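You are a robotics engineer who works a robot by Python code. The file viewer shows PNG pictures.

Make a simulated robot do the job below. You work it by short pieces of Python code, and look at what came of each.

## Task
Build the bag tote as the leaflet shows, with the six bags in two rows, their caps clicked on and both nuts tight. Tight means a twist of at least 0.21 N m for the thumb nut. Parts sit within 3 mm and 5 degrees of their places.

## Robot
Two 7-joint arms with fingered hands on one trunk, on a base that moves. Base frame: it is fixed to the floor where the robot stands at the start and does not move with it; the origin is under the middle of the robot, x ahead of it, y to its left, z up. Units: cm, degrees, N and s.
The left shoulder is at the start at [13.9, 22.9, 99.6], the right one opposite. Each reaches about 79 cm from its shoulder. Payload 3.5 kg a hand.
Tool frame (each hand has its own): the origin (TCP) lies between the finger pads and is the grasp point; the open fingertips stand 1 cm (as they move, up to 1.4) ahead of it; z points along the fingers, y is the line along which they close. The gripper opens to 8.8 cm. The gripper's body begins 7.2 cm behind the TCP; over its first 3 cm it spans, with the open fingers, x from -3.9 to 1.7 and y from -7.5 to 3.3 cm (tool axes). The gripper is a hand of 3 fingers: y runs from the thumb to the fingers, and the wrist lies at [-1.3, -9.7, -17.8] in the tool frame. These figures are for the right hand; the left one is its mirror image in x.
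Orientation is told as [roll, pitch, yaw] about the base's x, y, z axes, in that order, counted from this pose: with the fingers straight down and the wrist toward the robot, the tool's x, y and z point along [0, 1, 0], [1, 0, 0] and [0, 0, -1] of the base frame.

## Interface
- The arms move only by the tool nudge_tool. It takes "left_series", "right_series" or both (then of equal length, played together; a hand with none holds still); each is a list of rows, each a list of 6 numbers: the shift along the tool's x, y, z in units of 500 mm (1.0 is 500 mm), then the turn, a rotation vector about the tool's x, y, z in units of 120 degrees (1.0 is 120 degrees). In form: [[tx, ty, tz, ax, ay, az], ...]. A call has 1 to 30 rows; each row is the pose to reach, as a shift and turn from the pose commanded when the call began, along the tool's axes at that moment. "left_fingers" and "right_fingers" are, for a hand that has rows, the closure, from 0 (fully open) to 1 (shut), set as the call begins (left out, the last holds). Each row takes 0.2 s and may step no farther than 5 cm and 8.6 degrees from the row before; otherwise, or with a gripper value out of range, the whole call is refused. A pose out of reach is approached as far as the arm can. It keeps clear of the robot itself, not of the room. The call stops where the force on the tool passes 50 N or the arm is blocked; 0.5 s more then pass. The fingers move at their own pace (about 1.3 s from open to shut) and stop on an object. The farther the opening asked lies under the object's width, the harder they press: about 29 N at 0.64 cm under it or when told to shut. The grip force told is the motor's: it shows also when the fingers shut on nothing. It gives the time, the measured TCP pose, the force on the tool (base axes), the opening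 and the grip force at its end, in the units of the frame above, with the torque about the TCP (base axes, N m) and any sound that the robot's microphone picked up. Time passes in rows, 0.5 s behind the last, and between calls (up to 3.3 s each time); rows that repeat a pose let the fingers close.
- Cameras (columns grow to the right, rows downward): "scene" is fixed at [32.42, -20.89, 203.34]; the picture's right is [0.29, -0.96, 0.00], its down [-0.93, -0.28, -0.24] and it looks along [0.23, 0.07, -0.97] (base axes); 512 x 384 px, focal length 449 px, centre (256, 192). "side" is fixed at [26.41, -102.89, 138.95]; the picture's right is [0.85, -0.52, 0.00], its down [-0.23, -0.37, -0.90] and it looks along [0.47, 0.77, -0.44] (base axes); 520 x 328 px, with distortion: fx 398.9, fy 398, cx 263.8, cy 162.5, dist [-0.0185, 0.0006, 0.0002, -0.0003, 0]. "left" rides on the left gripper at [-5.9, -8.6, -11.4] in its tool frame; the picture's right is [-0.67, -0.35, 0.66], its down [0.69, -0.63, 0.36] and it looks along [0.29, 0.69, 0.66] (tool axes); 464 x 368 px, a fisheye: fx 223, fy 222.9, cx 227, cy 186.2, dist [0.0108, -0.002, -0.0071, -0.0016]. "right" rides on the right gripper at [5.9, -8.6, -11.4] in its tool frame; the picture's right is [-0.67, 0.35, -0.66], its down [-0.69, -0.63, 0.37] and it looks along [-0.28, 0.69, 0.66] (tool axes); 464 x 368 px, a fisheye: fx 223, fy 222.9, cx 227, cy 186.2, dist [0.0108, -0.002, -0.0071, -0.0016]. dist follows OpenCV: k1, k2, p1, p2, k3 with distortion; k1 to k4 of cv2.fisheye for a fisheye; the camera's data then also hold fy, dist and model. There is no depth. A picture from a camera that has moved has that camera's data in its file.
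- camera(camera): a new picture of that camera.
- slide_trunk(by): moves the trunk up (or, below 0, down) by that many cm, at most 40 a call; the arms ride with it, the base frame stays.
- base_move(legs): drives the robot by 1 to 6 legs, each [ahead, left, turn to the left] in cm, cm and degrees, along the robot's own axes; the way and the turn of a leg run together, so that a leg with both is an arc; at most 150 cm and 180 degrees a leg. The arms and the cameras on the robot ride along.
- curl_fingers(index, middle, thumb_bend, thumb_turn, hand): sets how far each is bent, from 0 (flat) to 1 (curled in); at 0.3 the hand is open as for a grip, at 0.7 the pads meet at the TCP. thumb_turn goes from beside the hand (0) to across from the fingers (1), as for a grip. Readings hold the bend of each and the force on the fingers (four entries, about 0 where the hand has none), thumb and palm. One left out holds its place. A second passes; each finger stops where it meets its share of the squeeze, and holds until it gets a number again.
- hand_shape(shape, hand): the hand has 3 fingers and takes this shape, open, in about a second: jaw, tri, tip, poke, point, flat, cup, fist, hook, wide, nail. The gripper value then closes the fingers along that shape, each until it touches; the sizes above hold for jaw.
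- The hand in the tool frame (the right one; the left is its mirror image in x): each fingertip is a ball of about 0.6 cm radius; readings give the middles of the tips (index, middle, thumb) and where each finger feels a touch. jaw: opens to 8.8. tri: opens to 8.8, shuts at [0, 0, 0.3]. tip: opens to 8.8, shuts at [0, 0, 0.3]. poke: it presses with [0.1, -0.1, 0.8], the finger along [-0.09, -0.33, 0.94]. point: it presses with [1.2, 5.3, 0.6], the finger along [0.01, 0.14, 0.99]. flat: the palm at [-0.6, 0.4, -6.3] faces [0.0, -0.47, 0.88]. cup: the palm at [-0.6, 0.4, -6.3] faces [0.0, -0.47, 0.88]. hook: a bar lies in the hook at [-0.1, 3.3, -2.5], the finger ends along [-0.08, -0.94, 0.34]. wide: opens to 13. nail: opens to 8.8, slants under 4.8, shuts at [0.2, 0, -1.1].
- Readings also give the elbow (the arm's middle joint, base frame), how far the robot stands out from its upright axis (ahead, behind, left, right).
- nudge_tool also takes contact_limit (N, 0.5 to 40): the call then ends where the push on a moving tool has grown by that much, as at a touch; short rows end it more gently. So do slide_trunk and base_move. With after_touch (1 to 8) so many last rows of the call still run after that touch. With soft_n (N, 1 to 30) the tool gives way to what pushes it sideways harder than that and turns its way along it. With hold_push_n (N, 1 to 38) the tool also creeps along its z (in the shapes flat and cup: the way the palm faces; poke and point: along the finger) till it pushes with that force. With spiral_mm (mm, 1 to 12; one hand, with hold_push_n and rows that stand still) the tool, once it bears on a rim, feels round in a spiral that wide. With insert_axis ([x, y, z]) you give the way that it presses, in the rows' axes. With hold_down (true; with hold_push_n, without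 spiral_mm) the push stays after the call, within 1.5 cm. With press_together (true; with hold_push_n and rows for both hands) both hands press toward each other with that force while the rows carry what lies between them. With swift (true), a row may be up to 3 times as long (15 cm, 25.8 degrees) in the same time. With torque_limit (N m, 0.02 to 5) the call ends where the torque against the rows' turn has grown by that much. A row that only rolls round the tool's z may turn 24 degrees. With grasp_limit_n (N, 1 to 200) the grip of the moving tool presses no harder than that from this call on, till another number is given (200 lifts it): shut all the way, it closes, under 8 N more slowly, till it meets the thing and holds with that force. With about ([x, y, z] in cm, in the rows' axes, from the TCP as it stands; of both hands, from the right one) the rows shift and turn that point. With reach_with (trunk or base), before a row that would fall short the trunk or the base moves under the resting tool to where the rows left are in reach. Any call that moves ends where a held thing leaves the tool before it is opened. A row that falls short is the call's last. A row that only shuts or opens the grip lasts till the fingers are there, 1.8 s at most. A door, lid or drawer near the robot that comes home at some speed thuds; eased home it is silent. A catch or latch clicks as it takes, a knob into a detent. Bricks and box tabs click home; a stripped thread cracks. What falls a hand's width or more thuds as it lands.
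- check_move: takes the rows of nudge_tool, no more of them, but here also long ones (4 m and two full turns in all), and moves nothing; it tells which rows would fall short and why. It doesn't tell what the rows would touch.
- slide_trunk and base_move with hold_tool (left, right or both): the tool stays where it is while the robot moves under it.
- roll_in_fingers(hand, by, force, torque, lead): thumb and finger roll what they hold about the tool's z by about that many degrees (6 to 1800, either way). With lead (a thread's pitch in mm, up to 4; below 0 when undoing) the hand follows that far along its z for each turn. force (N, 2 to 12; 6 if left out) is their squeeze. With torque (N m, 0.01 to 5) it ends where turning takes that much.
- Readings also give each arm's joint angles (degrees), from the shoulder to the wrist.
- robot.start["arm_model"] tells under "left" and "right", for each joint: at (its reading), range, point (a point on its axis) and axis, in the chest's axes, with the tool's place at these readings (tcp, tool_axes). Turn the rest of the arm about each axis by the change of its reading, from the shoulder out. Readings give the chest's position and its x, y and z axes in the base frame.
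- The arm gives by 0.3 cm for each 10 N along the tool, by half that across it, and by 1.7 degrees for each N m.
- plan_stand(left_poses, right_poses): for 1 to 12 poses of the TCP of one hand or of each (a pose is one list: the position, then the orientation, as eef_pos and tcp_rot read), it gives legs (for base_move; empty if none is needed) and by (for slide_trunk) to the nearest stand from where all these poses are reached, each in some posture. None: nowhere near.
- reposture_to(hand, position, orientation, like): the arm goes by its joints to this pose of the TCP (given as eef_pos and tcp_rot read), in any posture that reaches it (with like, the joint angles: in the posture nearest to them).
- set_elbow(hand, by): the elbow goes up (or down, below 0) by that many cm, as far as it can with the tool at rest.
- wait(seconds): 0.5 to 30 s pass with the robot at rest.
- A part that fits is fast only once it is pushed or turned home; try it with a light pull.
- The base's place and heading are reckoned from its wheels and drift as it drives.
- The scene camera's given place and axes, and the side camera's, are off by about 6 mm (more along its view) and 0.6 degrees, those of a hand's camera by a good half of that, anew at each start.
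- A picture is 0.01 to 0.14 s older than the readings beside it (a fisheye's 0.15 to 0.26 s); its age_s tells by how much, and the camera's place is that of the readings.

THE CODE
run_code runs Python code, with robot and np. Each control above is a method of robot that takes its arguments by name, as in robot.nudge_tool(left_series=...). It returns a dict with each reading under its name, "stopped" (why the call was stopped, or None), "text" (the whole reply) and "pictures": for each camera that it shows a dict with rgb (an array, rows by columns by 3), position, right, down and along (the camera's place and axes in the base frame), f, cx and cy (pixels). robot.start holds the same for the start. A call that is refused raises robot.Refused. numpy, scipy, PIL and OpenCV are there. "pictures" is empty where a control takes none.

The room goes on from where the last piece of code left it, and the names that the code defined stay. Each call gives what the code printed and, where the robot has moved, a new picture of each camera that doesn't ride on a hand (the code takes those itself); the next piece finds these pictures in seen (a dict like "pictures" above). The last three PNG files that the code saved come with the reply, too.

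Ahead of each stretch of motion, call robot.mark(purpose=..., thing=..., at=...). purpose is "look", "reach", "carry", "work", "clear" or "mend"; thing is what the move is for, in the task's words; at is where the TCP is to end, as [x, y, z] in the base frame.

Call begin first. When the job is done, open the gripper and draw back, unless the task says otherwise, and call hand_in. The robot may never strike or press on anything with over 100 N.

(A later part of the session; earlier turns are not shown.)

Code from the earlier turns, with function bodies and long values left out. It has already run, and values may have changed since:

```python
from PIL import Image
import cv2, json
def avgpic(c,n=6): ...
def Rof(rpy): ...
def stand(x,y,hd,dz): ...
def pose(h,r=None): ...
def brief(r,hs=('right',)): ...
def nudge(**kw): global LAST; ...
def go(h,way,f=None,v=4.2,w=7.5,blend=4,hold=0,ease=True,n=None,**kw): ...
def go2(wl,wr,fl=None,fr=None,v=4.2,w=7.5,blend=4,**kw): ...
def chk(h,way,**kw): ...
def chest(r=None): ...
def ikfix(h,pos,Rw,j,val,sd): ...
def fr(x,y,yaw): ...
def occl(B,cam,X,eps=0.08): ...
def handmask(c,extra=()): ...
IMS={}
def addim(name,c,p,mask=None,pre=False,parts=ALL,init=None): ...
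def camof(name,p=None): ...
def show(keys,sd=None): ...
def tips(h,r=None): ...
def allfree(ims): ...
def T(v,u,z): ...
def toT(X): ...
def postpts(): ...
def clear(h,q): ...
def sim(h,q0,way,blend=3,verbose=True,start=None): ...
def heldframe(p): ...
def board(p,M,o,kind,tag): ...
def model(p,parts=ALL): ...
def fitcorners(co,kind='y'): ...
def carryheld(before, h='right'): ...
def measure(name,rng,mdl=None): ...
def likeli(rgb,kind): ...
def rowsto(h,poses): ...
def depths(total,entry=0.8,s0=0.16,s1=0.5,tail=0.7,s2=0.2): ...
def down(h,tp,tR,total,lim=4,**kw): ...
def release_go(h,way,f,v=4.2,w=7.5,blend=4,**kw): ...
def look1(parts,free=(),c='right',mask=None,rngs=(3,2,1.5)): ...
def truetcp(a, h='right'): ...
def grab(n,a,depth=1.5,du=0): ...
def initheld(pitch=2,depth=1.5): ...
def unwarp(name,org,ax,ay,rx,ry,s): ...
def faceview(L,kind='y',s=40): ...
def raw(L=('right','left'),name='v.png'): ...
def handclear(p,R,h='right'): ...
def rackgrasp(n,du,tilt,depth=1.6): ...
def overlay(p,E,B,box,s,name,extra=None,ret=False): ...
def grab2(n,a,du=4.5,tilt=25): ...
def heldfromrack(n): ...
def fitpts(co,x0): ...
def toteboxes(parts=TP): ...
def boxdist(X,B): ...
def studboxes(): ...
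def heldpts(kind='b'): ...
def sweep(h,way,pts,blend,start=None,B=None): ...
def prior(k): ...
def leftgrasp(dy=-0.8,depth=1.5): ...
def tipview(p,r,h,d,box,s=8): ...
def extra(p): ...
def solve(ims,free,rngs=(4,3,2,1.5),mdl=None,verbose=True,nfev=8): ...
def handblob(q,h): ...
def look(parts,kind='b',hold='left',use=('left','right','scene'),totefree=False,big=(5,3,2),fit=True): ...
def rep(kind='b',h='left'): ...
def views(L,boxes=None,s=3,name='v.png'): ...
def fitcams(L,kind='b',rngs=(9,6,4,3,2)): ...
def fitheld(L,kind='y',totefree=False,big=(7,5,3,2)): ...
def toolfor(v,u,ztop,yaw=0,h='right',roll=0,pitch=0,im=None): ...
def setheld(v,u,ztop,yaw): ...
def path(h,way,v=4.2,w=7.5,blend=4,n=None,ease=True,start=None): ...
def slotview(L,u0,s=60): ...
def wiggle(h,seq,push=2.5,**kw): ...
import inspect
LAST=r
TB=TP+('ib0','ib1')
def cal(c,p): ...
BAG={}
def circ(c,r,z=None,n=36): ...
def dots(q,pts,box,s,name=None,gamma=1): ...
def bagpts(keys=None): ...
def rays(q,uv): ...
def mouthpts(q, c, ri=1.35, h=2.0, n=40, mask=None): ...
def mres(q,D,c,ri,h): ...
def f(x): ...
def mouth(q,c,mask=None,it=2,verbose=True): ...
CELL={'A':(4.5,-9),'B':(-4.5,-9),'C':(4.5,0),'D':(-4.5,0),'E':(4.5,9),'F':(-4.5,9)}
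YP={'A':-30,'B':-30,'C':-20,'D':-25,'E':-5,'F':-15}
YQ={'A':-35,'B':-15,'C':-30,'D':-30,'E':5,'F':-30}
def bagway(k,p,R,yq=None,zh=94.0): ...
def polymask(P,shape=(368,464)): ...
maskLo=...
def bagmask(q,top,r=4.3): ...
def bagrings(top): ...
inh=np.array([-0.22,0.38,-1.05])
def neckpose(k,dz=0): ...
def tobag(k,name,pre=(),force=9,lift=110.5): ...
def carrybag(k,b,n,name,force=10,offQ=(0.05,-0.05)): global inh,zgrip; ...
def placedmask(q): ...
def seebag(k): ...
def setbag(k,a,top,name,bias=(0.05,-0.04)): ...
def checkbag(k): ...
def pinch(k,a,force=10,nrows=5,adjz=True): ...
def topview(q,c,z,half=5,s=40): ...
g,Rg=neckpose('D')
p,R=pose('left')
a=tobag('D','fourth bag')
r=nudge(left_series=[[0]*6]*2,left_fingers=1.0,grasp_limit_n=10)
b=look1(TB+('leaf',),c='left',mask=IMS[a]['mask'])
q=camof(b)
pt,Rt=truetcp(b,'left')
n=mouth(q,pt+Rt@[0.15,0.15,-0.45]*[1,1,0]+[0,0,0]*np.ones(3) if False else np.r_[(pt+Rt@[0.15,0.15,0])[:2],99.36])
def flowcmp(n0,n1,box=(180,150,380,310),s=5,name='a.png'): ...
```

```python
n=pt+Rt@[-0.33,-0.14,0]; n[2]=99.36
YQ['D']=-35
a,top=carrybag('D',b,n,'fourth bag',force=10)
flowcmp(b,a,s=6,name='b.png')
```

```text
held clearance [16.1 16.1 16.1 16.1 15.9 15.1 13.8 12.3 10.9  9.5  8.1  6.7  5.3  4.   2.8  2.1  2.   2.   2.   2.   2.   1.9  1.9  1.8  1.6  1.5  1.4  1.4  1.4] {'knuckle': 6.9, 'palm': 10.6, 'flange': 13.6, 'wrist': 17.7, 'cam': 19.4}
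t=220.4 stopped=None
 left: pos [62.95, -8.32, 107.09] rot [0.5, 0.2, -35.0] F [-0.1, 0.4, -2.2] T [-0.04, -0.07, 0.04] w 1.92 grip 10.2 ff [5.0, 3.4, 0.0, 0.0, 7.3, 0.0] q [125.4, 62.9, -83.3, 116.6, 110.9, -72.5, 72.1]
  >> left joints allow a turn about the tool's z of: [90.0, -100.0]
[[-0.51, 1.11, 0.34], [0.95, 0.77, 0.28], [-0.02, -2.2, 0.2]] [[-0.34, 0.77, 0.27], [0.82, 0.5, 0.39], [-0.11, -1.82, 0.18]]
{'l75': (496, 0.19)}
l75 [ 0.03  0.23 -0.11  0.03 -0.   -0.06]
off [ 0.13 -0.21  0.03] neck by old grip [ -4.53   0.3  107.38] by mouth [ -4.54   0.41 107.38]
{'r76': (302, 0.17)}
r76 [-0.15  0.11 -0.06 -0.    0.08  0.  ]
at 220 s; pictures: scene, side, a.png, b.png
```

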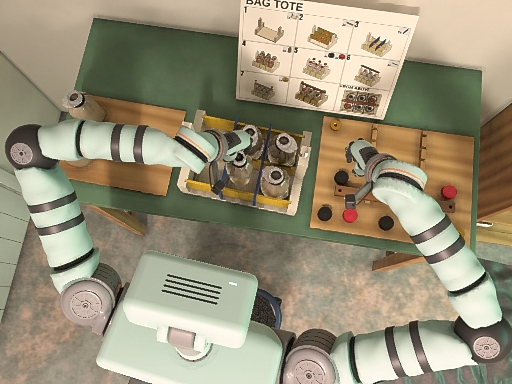

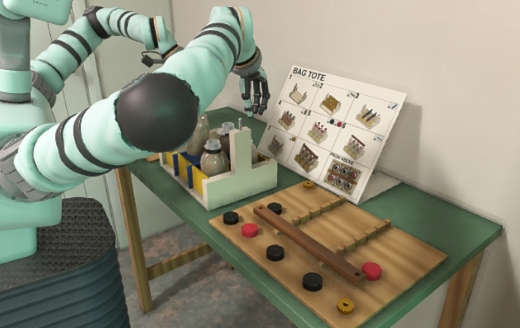

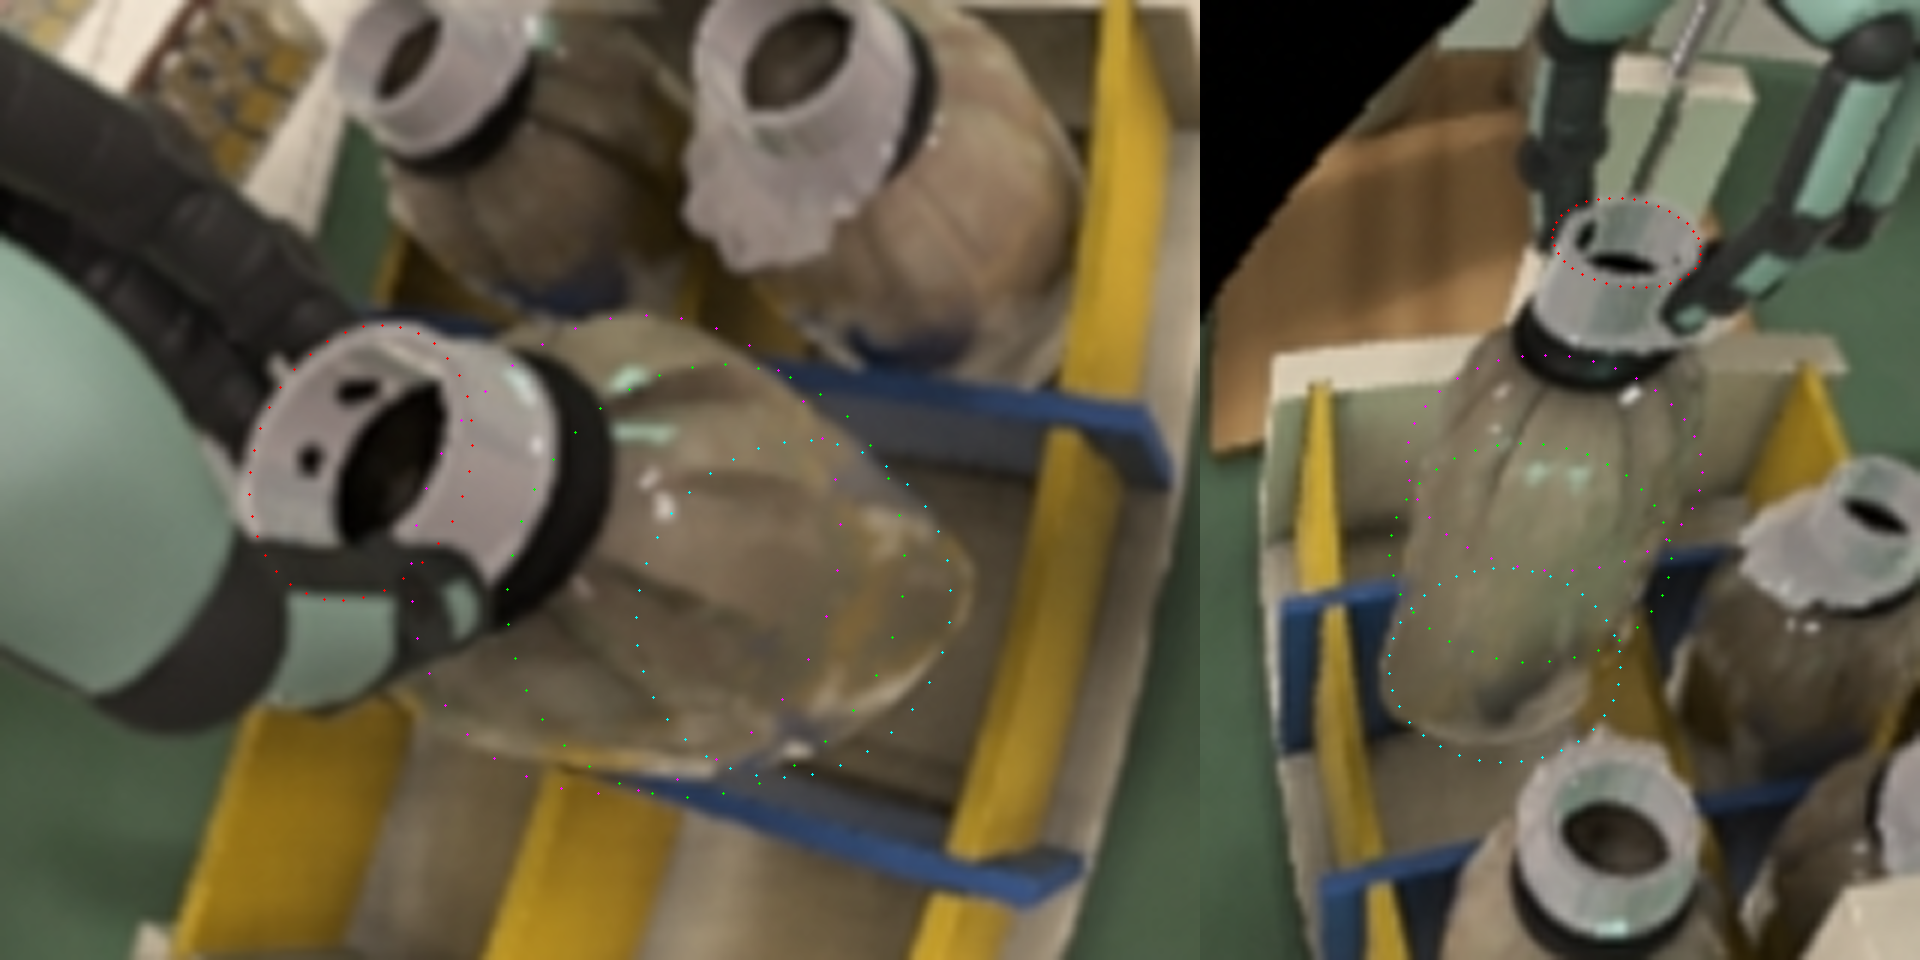

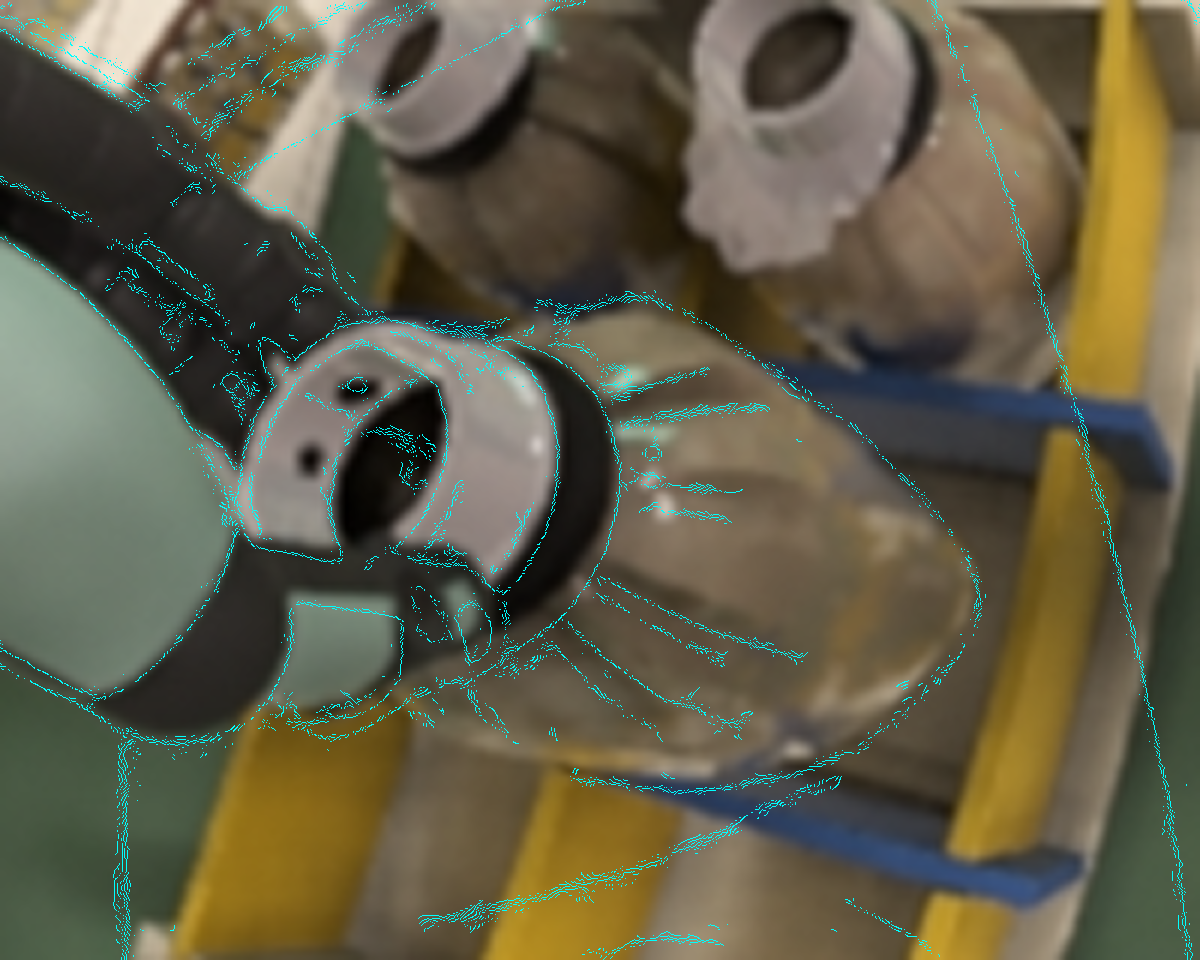

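```python
def setbag(k,a,top,name,bias=(0.03,0.0)):
    v,u=CELL[k]; tgt=T(v+bias[0],u+bias[1],0); d=tgt-top; d[2]=0
    pt,Rt=truetcp(a,'left'); p,R=pose('left'); drop=pt[2]-(zgrip+0.48)
    r=go('left',[(p+d-[0,0,1.2],R),(p+d-[0,0,drop-0.8],R)],v=1.5,blend=1)
    if r['stopped']: raw(); return
    p,R=pose('left'); q0=cal('left',avgpic('left',1)); a=look1(TB+('leaf','tray'),c='left',mask=maskLo|bagmask(q0,p+R@inh)|placedmask(q0))
    pt,Rt=truetcp(a,'left'); top=pt+Rt@inh; d=tgt-top; d[2]=0; drop=pt[2]-(zgrip+0.48); print('low',toT(top),'drop',drop)
    if np.linalg.norm(d)<0.07: d*=0
    ds=[0.1]+list(np.arange(0.25,drop+0.5,0.2))
    r=nudge(left_series=rowsto('left',[(p+d-[0,0,x],R) for x in ds]),contact_limit=2.5)
    went=p[2]-pose('left')[0][2]; print('went',went,r['left_fingertips'])
    a=look1(TB+('leaf','tray'),c='left',mask=IMS[a]['mask']); pt,Rt=truetcp(a,'left'); print('down',toT(pt+Rt@inh))
    if went<drop-0.7: raw(); return
    robot.mark(purpose='clear',thing=name,at=list(pose('left')[0]+[0,0,2.5]))
    p,R=pose('left')
    r=nudge(left_series=rowsto('left',[(p-[0,0,0.1],R)]*3+[(p+[0,0,z],R) for z in (0.5,1.4,2.0,2.2,2.2)]),left_fingers=0.42)
    return checkbag(k)
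a=setbag('D',a,top,'fourth bag')
```

```text
t=222.3 stopped=None
 left: pos [63.01, -8.74, 100.44] rot [0.3, 0.3, -35.1] F [-0.5, 1.1, -2.5] T [-0.02, -0.04, 0.02] w 1.8 grip 9.5 ff [5.0, 3.5, 0.0, 0.1, 7.5, 0.0] q [118.1, 60.6, -86.2, 121.2, 96.9, -67.9, 78.4]
  >> left joints allow a turn about the tool's z of: [100.0, -110.0]
{'l77': (428, 0.23)}
l77 [-0.09  0.03 -0.24  0.08 -0.03  0.13]
low [ -4.49  -0.25 100.98] drop 1.14270562253121
t=224.2 stopped=stopped in row 7 (left hand): the force on the tool changed by as much as was asked; the commanded pose now lies on the row's line, as far along as the tool got
 left: pos [63.03, -8.43, 99.65] rot [0.4, 0.2, -35.1] F [0.4, 0.3, -0.8] T [-0.03, -0.02, 0.03] w 1.76 grip 9.8 ff [4.6, 3.8, 0.0, 0.0, 7.3, 0.0] q [117.0, 60.9, -86.4, 121.9, 95.3, -67.4, 78.7]
  >> left joints allow a turn about the tool's z of: [100.0, -110.0] | stopped in row 7 (left hand): the force on the tool changed by as much as was asked; the commanded pose now lies on the row's line, as far along as the tool got
went 0.789999999999992 [[-0.51, 1.11, 0.34], [0.95, 0.77, 0.28], [0.17, -2.07, 0.12]]
{'l78': (428, 0.21)}
l78 [-0.04  0.17 -0.16  0.11  0.04  0.02]
down [ -4.45   0.14 100.05]
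t=226.1 stopped=None
 left: pos [63.06, -8.49, 101.84] rot [0.4, 0.2, -35.0] F [1.3, 0.0, -0.1] T [0.0, -0.01, 0.01] w 5.08 grip 0.0 ff [0.0, 0.0, 0.1, 0.0, 0.0, 0.0] q [119.3, 61.7, -85.3, 120.6, 100.0, -68.7, 76.5]
  >> left joints allow a turn about the tool's z of: [100.0, -110.0]
{'l79': (432, 0.22)}
l79 [ 0.25  0.23 -0.22  0.05 -0.02  0.03]
D stands at [-4.53  0.34 99.84] off [ 0.34 -0.15  0.09]
at 226 s; pictures: scene, side, a.png
```

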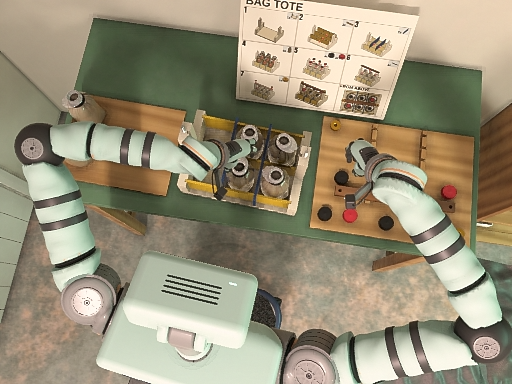

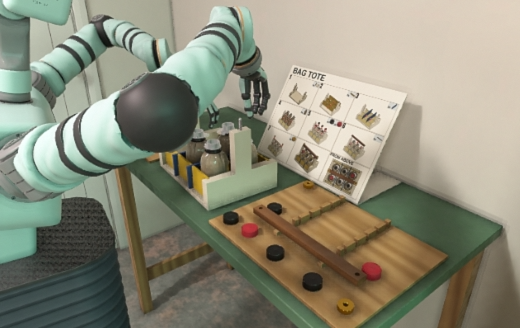

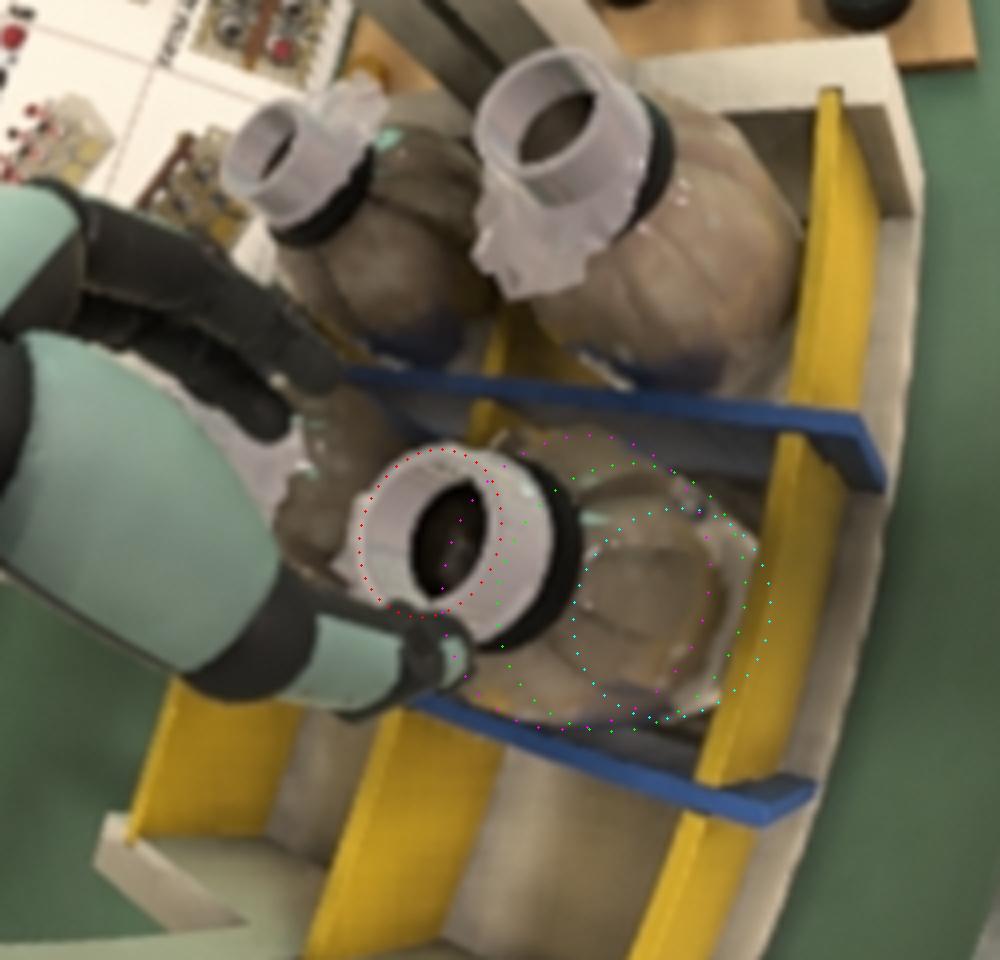

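```python
ZG=98.7; offL=np.array([0.1,-0.3,0.0])
def neckpose(k,dz=0):
    Rg=Rof([0,0,YP[k]]); return np.r_[BAG[k][:2],ZG+dz]-Rg@[0.15,0.3,0], Rg
def pinch(k,a,force=10,nrows=7,adjz=True):
    pt,Rt=truetcp(a,'left'); n0=mouth(camof(a),BAG[k],verbose=False); e=Rt.T@(n0-pt)-[0.15,0.3,0]
    e[2]=np.clip(pt[2]-ZG,-0.3,0.3); e[np.abs(e)<0.13]=0
    r=nudge(left_series=[[float(x) for x in e/50]+[0,0,0]]*nrows,left_fingers=1.0,grasp_limit_n=force); print(r['left_fingertips'],r.get('left_touch'))
    b=look1(TB+('leaf',),c='left',mask=IMS[a]['mask']); q=camof(b)
    pt,Rt=truetcp(b,'left'); n=mouth(q,BAG[k]); print('neck in tool',Rt.T@(n-pt),'moved',n-BAG[k],'off',pose('left')[0]-pt)
    flowcmp(a,b,s=5,name='b.png')
    return b,n
a=tobag('E','fifth bag')
b,n=pinch('E',a,force=10)
_=dots(camof(b),bagrings(BAG['E']),(180,150,380,310),5,'a.png')
```

```text
[108. 107. -98. 101. 101. -61.  54.] elbow [ 30.53  39.95 119.06] min clear [24.9 19.7 16.6 15.7] margin 25
t=231.0 stopped=None
 left: pos [68.7, 36.74, 98.64] rot [-0.1, 0.3, 15.1] F [-1.1, 0.3, -0.6] T [-0.01, 0.02, -0.02] w 5.08 grip 0.0 ff [0.0, 0.1, 0.0, 0.1, 0.0, 0.0] q [99.3, 106.5, -89.3, 101.4, 100.9, -62.2, 55.1]
  >> left joints allow a turn about the tool's z of: [60.0, -110.0]
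{}
l80 [0. 0. 0. 0. 0. 0.]
mouth [69.06 37.16 99.36] n 40 med res 0.16
neck in tool [ 0.31  0.45 -0.72] off [ 0.  0. -0.]
t=232.9 stopped=None
 left: pos [68.8, 36.99, 98.52] rot [-0.1, 0.3, 15.1] F [-0.1, 0.7, -0.4] T [0.04, 0.01, 0.01] w 2.43 grip 6.8 ff [4.1, 2.9, 0.1, 0.0, 6.9, 0.0] q [99.1, 106.5, -89.3, 101.0, 101.1, -62.0, 54.5]
  >> left joints allow a turn about the tool's z of: [90.0, -90.0]
[[-0.5, 1.57, 0.25], [0.95, 1.81, 0.34], [0.05, -1.89, 0.13]] [[-0.2, 1.31, 0.32], [1.0, 1.32, 0.3], [0.02, -1.52, 0.29]]
{}
l81 [0. 0. 0. 0. 0. 0.]
mouth [68.79 37.43 99.36] n 37 med res 0.64
neck in tool [ 0.42  0.1  -0.84] moved [-0.16  0.18  0.  ] off [-0.  0. -0.]
at 233 s; pictures: scene, side, b.png, a.png
```

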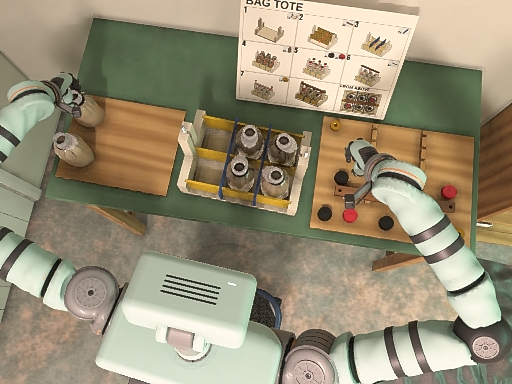

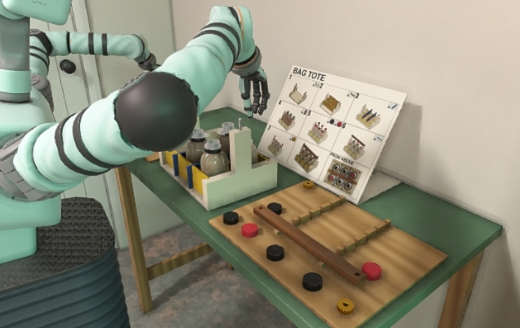

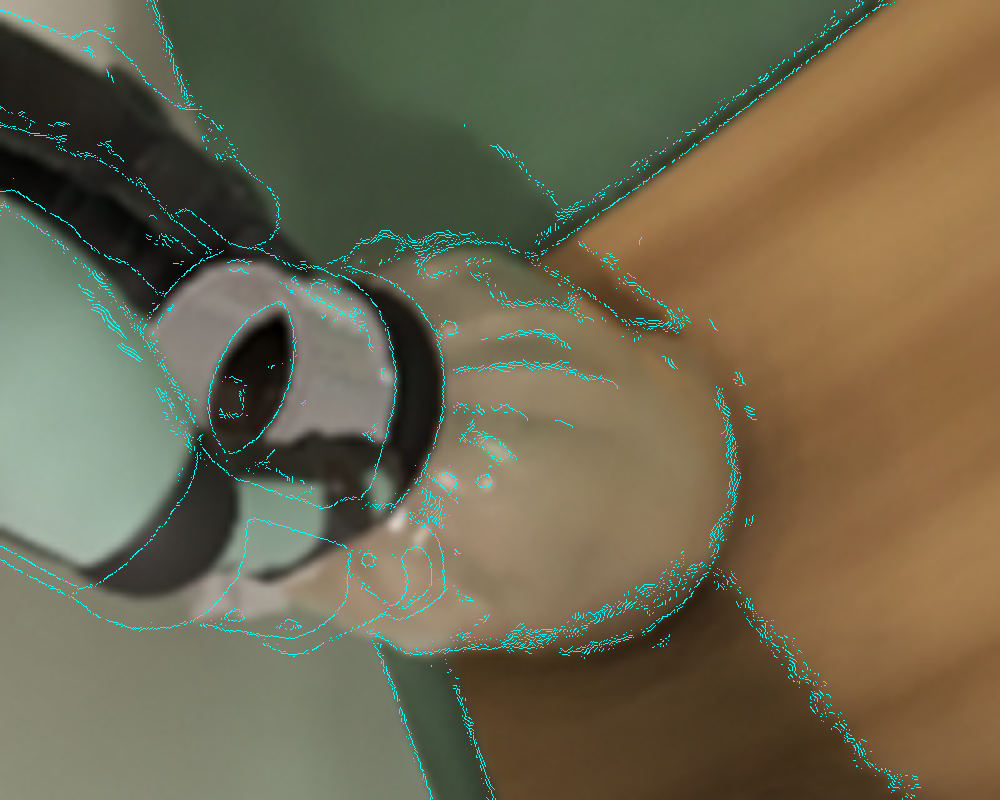

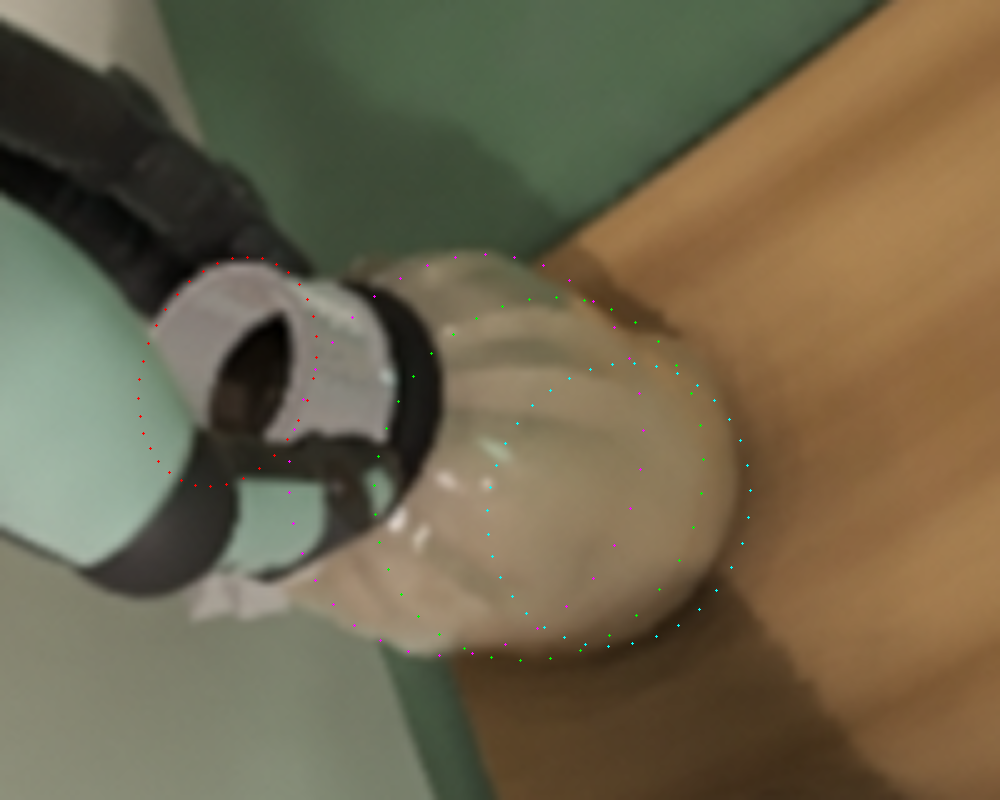

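```python
pt,Rt=truetcp(b,'left'); n=pt+Rt@[0.33,0.38,0]; n[2]=99.36
YQ['E']=10
a,top=carrybag('E',b,n,'fifth bag',force=10,offQ=(0.12,-0.1))
flowcmp(b,a,s=6,name='b.png')
print(handclear(T(4.5,9,99.2),pose('left')[1],'left'))
```

```text
held clearance [26.2 26.2 26.2 26.2 26.  25.1 23.7 22.3 20.8 19.4 18.  16.5 15.1 13.6 12.2 10.8  9.4  8.1  6.7  5.3  4.   2.8  2.1  2.   2.   2.   2.   1.6  1.1  1.1  1.2] {'knuckle': 7.7, 'palm': 7.4, 'flange': 9.8, 'wrist': 14.1, 'cam': 10.0}
t=237.4 stopped=None
 left: pos [70.7, 0.49, 106.9] rot [-0.2, 0.2, 9.8] F [-0.6, 0.3, -2.1] T [0.01, -0.03, -0.05] w 1.95 grip 9.5 ff [3.5, 4.2, 0.0, 0.0, 7.7, 0.0] q [122.8, 62.7, -85.9, 107.1, 109.8, -97.8, 112.2]
  >> left joints allow a turn about the tool's z of: [120.0, -70.0]
[[-0.49, 1.29, 0.31], [1.04, 1.58, 0.4], [-0.03, -1.68, 0.16]] [[-0.28, 0.92, 0.25], [0.9, 1.22, 0.31], [0.08, -1.28, 0.21]]
{'l82': (343, 0.19)}
l82 [ 0.19 -0.1  -0.11  0.05 -0.02 -0.07]
off [0.03 0.25 0.01] neck by old grip [  4.49   8.66 107.73] by mouth [  5.29   7.39 107.73]
{'r83': (344, 0.19)}
r83 [-0.15  0.1  -0.07  0.    0.09  0.  ]
{'knuckle': 3.3, 'palm': 2.1, 'flange': 3.7, 'wrist': 8.0, 'cam': 10.7}
at 237 s; pictures: scene, side, a.png, b.png
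```

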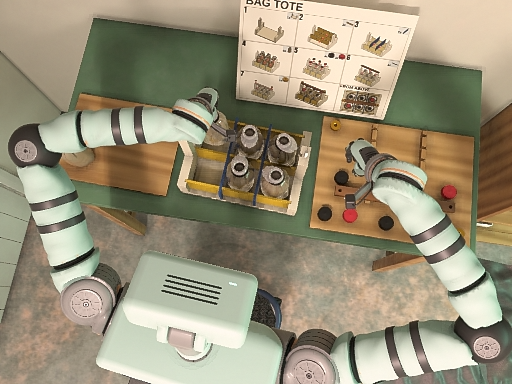

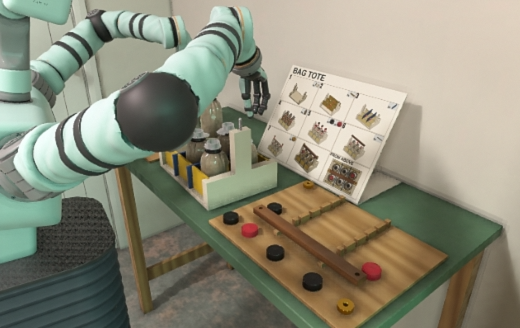

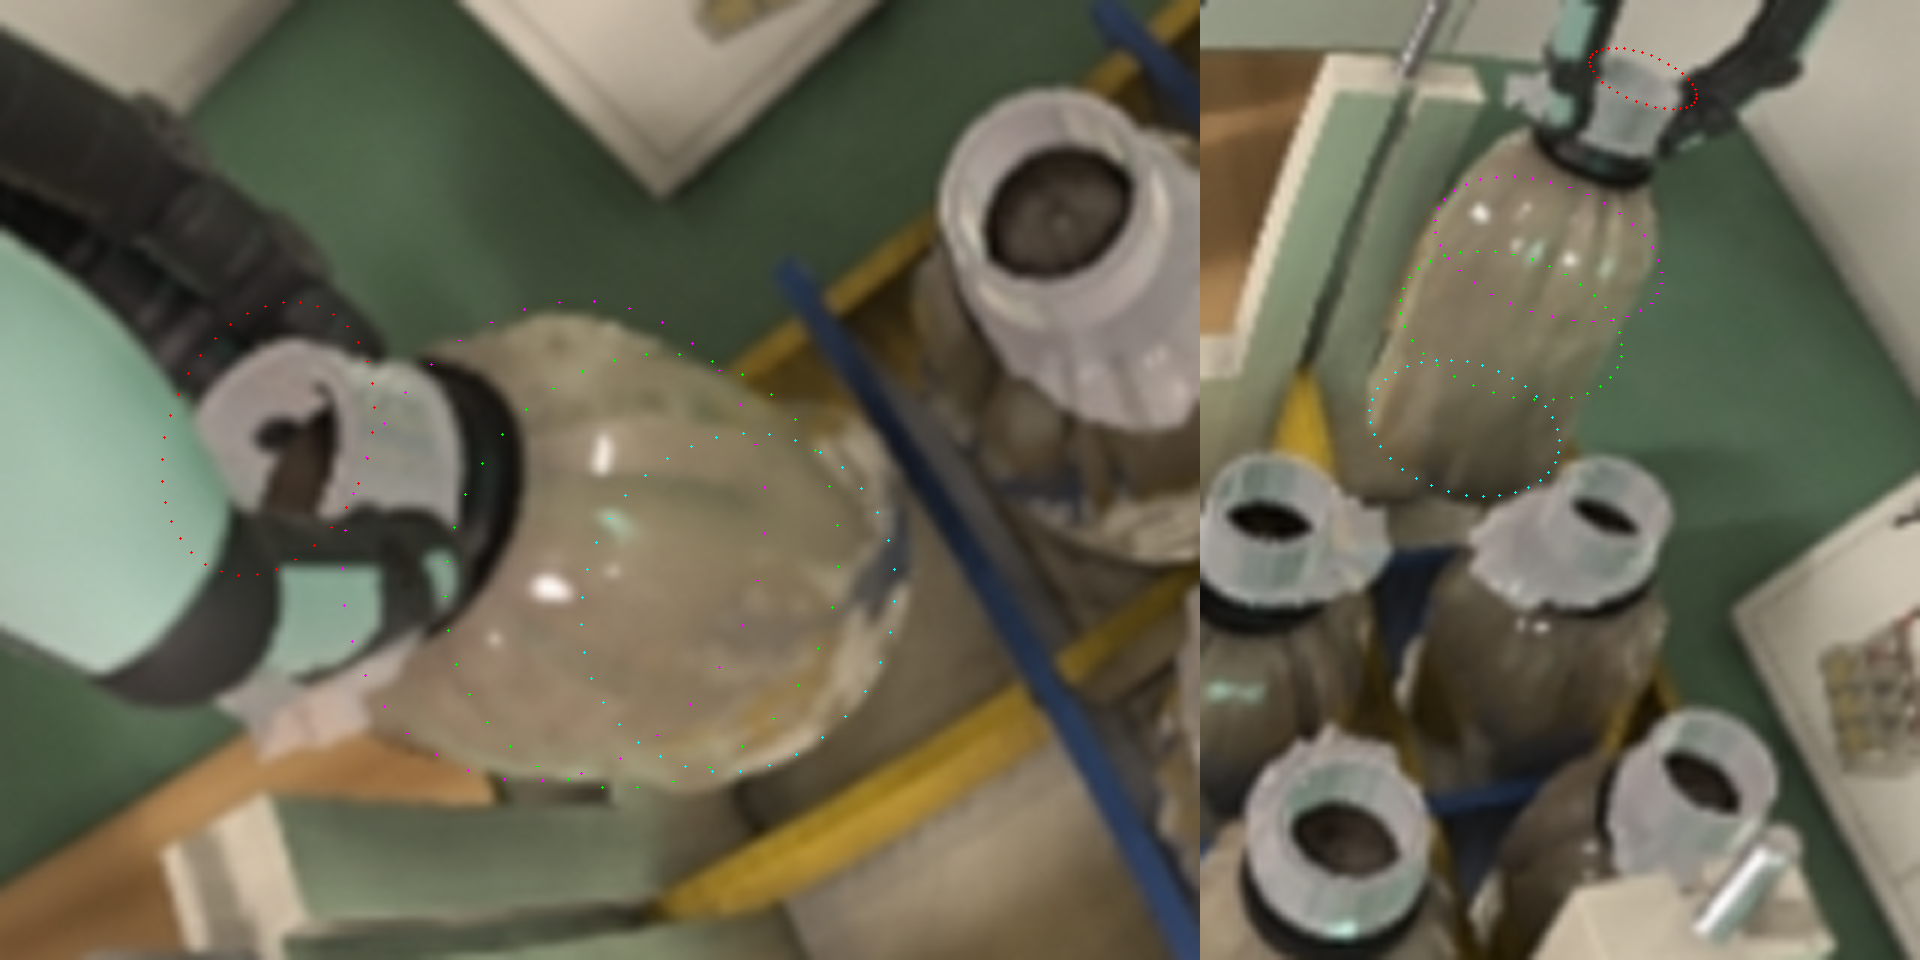

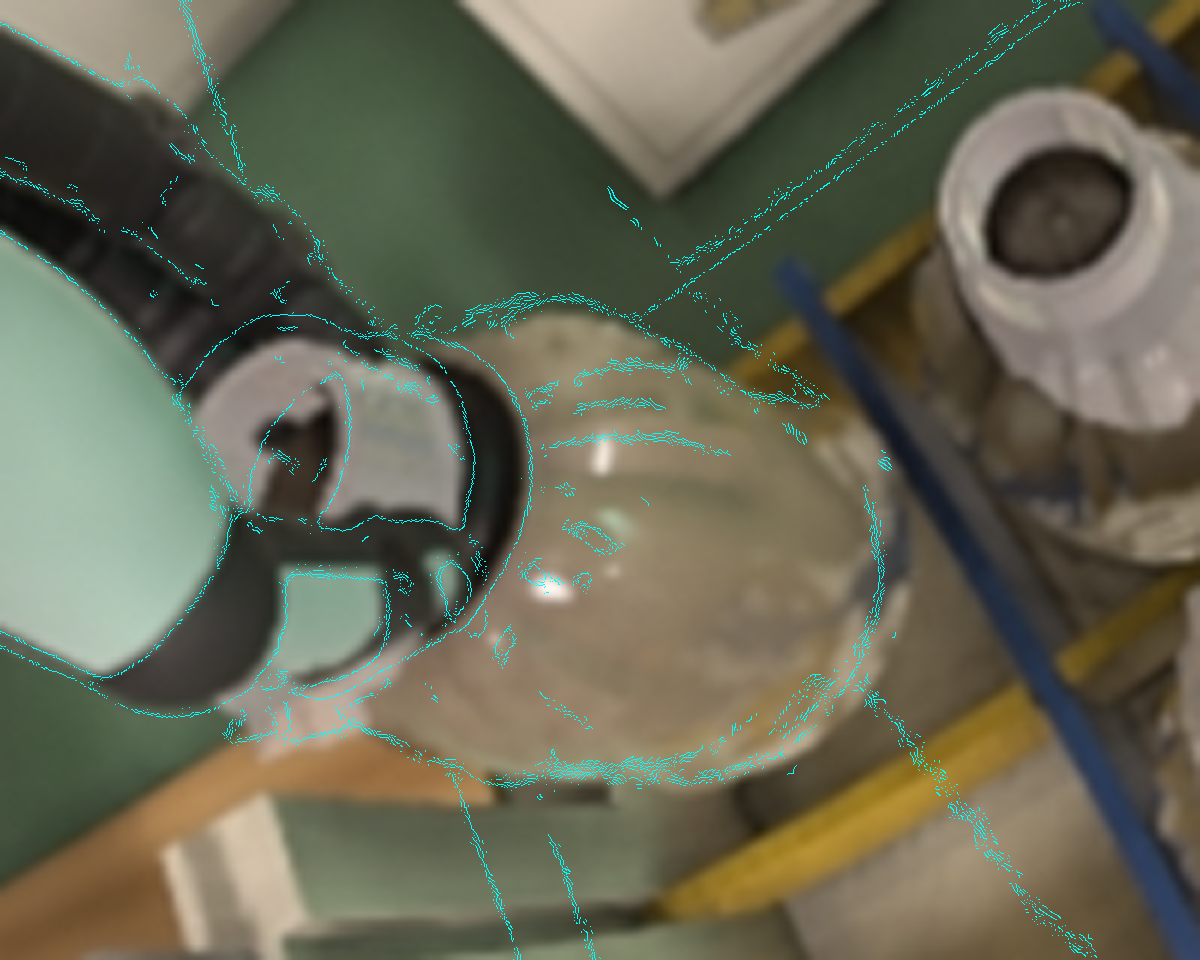

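```python
inh=np.array([0.33,0.2,inh[2]]); pt,Rt=truetcp(a,'left'); top=pt+Rt@inh; print(toT(top))
src=inspect.getsource(setbag).replace("if np.linalg.norm(d)<0.07: d*=0","d*=0.6 if np.linalg.norm(d)>0.12 else 0")
exec(src)
a=setbag('E',a,top,'fifth bag',bias=(0.03,-0.05))
```

```text
[  4.32   8.65 107.73]
t=239.5 stopped=None
 left: pos [70.91, 0.82, 99.66] rot [-0.2, 0.2, 9.7] F [0.3, 0.4, -3.0] T [0.03, 0.01, 0.0] w 1.92 grip 9.3 ff [3.1, 4.9, 0.0, 0.0, 7.8, 0.1] q [115.0, 62.0, -88.2, 111.8, 98.7, -92.5, 116.3]
  >> left joints allow a turn about the tool's z of: [130.0, -80.0]
{'l84': (238, 0.24)}
l84 [ 0.12 -0.   -0.12 -0.01 -0.07 -0.01]
low [  4.49   9.09 100.51] drop 0.6689885922998258
t=240.9 stopped=stopped in row 4 (left hand): the force on the tool changed by as much as was asked; the commanded pose now lies on the row's line, as far along as the tool got
 left: pos [70.94, 0.6, 99.35] rot [-0.2, 0.2, 9.7] F [-0.1, -0.6, -0.3] T [-0.04, -0.02, 0.0] w 1.93 grip 10.0 ff [3.1, 5.1, 0.0, 0.0, 8.3, 0.1] q [114.7, 61.6, -88.3, 111.6, 98.2, -92.3, 116.5]
  >> left joints allow a turn about the tool's z of: [130.0, -80.0] | stopped in row 4 (left hand): the force on the tool changed by as much as was asked; the commanded pose now lies on the row's line, as far along as the tool got
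went 0.3100000000000023 [[-0.49, 1.29, 0.31], [0.95, 1.51, 0.32], [-0.03, -1.68, 0.16]]
{'l85': (251, 0.22)}
l85 [ 0.11  0.04 -0.14  0.   -0.03 -0.05]
down [  4.46   8.88 100.2 ]
t=242.9 stopped=None
 left: pos [71.09, 0.65, 101.52] rot [-0.1, 0.2, 9.7] F [0.1, 0.2, -0.2] T [0.0, 0.02, -0.02] w 5.05 grip 0.0 ff [0.0, 0.1, 0.1, 0.0, 0.1, 0.0] q [117.0, 62.1, -87.4, 110.5, 101.6, -93.8, 115.1]
  >> left joints allow a turn about the tool's z of: [130.0, -80.0]
{'l86': (268, 0.22)}
l86 [ 0.25  0.07 -0.02  0.02  0.01 -0.05]
E stands at [ 4.22  8.97 99.84] off [0.12 0.16 0.18]
at 243 s; pictures: scene, side, a.png
```

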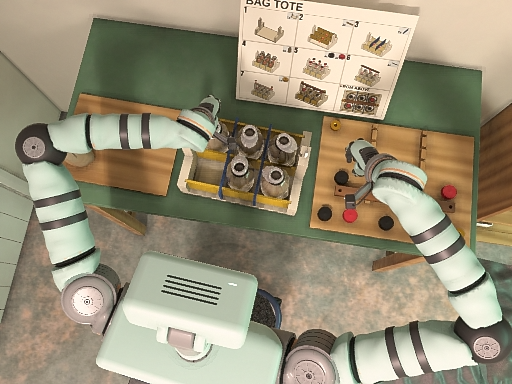

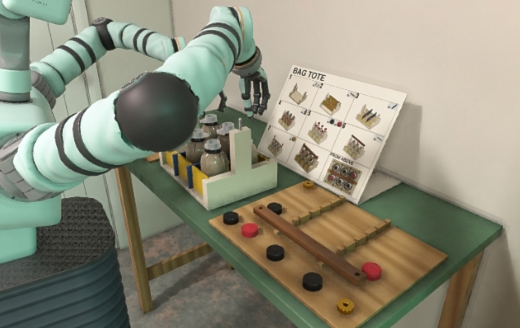

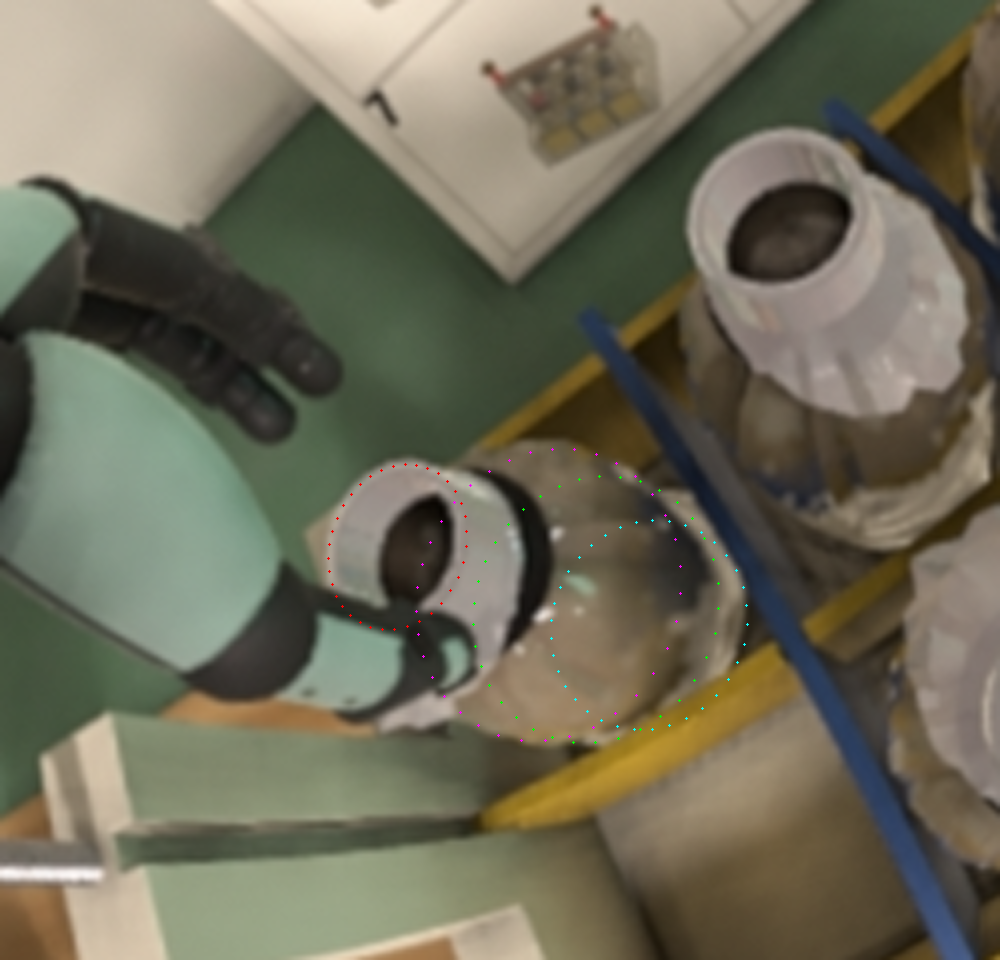

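```python
offL=np.array([0.0,-0.15,0.0])
a=tobag('F','sixth bag',lift=112)
b,n=pinch('F',a,force=10)
_=dots(camof(b),bagrings(BAG['F']),(180,150,380,310),5,'a.png')
```

```text
[ 113.  130. -102.  119.  115.  -60.   23.] elbow [ 18.54  40.11 116.81] min clear [23.8 16.6 11.9 10.7] margin 17
t=247.8 stopped=None
 left: pos [56.83, 35.66, 98.69] rot [0.0, -0.1, -4.6] F [-0.2, -0.2, -0.1] T [0.01, 0.01, 0.02] w 5.05 grip 0.1 ff [0.0, 0.0, 0.1, 0.0, 0.0, 0.0] q [112.2, 130.1, -101.1, 119.3, 114.1, -59.8, 23.2]
  >> left joints allow a turn about the tool's z of: [60.0, -90.0]
{'l87': (58, 0.12)}
l87 [-0.04  0.02  0.   -0.06 -0.05 -0.03]
mouth [57.38 36.09 99.36] n 40 med res 0.29
neck in tool [ 0.42  0.52 -0.65] off [-0.   -0.06 -0.02]
t=249.7 stopped=None
 left: pos [57.04, 35.81, 98.56] rot [-0.1, -0.2, -4.6] F [0.5, -0.2, -0.1] T [-0.01, 0.0, 0.01] w 2.67 grip 6.8 ff [2.7, 2.6, 0.1, 0.0, 4.9, 0.0] q [112.2, 129.6, -101.4, 118.5, 114.2, -59.4, 22.6]
  >> left joints allow a turn about the tool's z of: [60.0, -90.0]
[[-0.51, 1.85, 0.31], [0.92, 1.69, 0.34], [0.0, -1.85, 0.19]] [[-0.49, 1.65, 0.35], [0.64, 1.43, 0.25], [-0.14, -1.45, 0.19]]
{'l88': (55, 0.13)}
l88 [ 0.01  0.03 -0.07 -0.06 -0.   -0.01]
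mouth [57.49 36.01 99.36] n 40 med res 0.24
neck in tool [ 0.24  0.52 -0.77] moved [ 0.09 -0.05  0.  ] off [ 0.09 -0.01 -0.03]
at 250 s; pictures: scene, side, b.png, a.png
```

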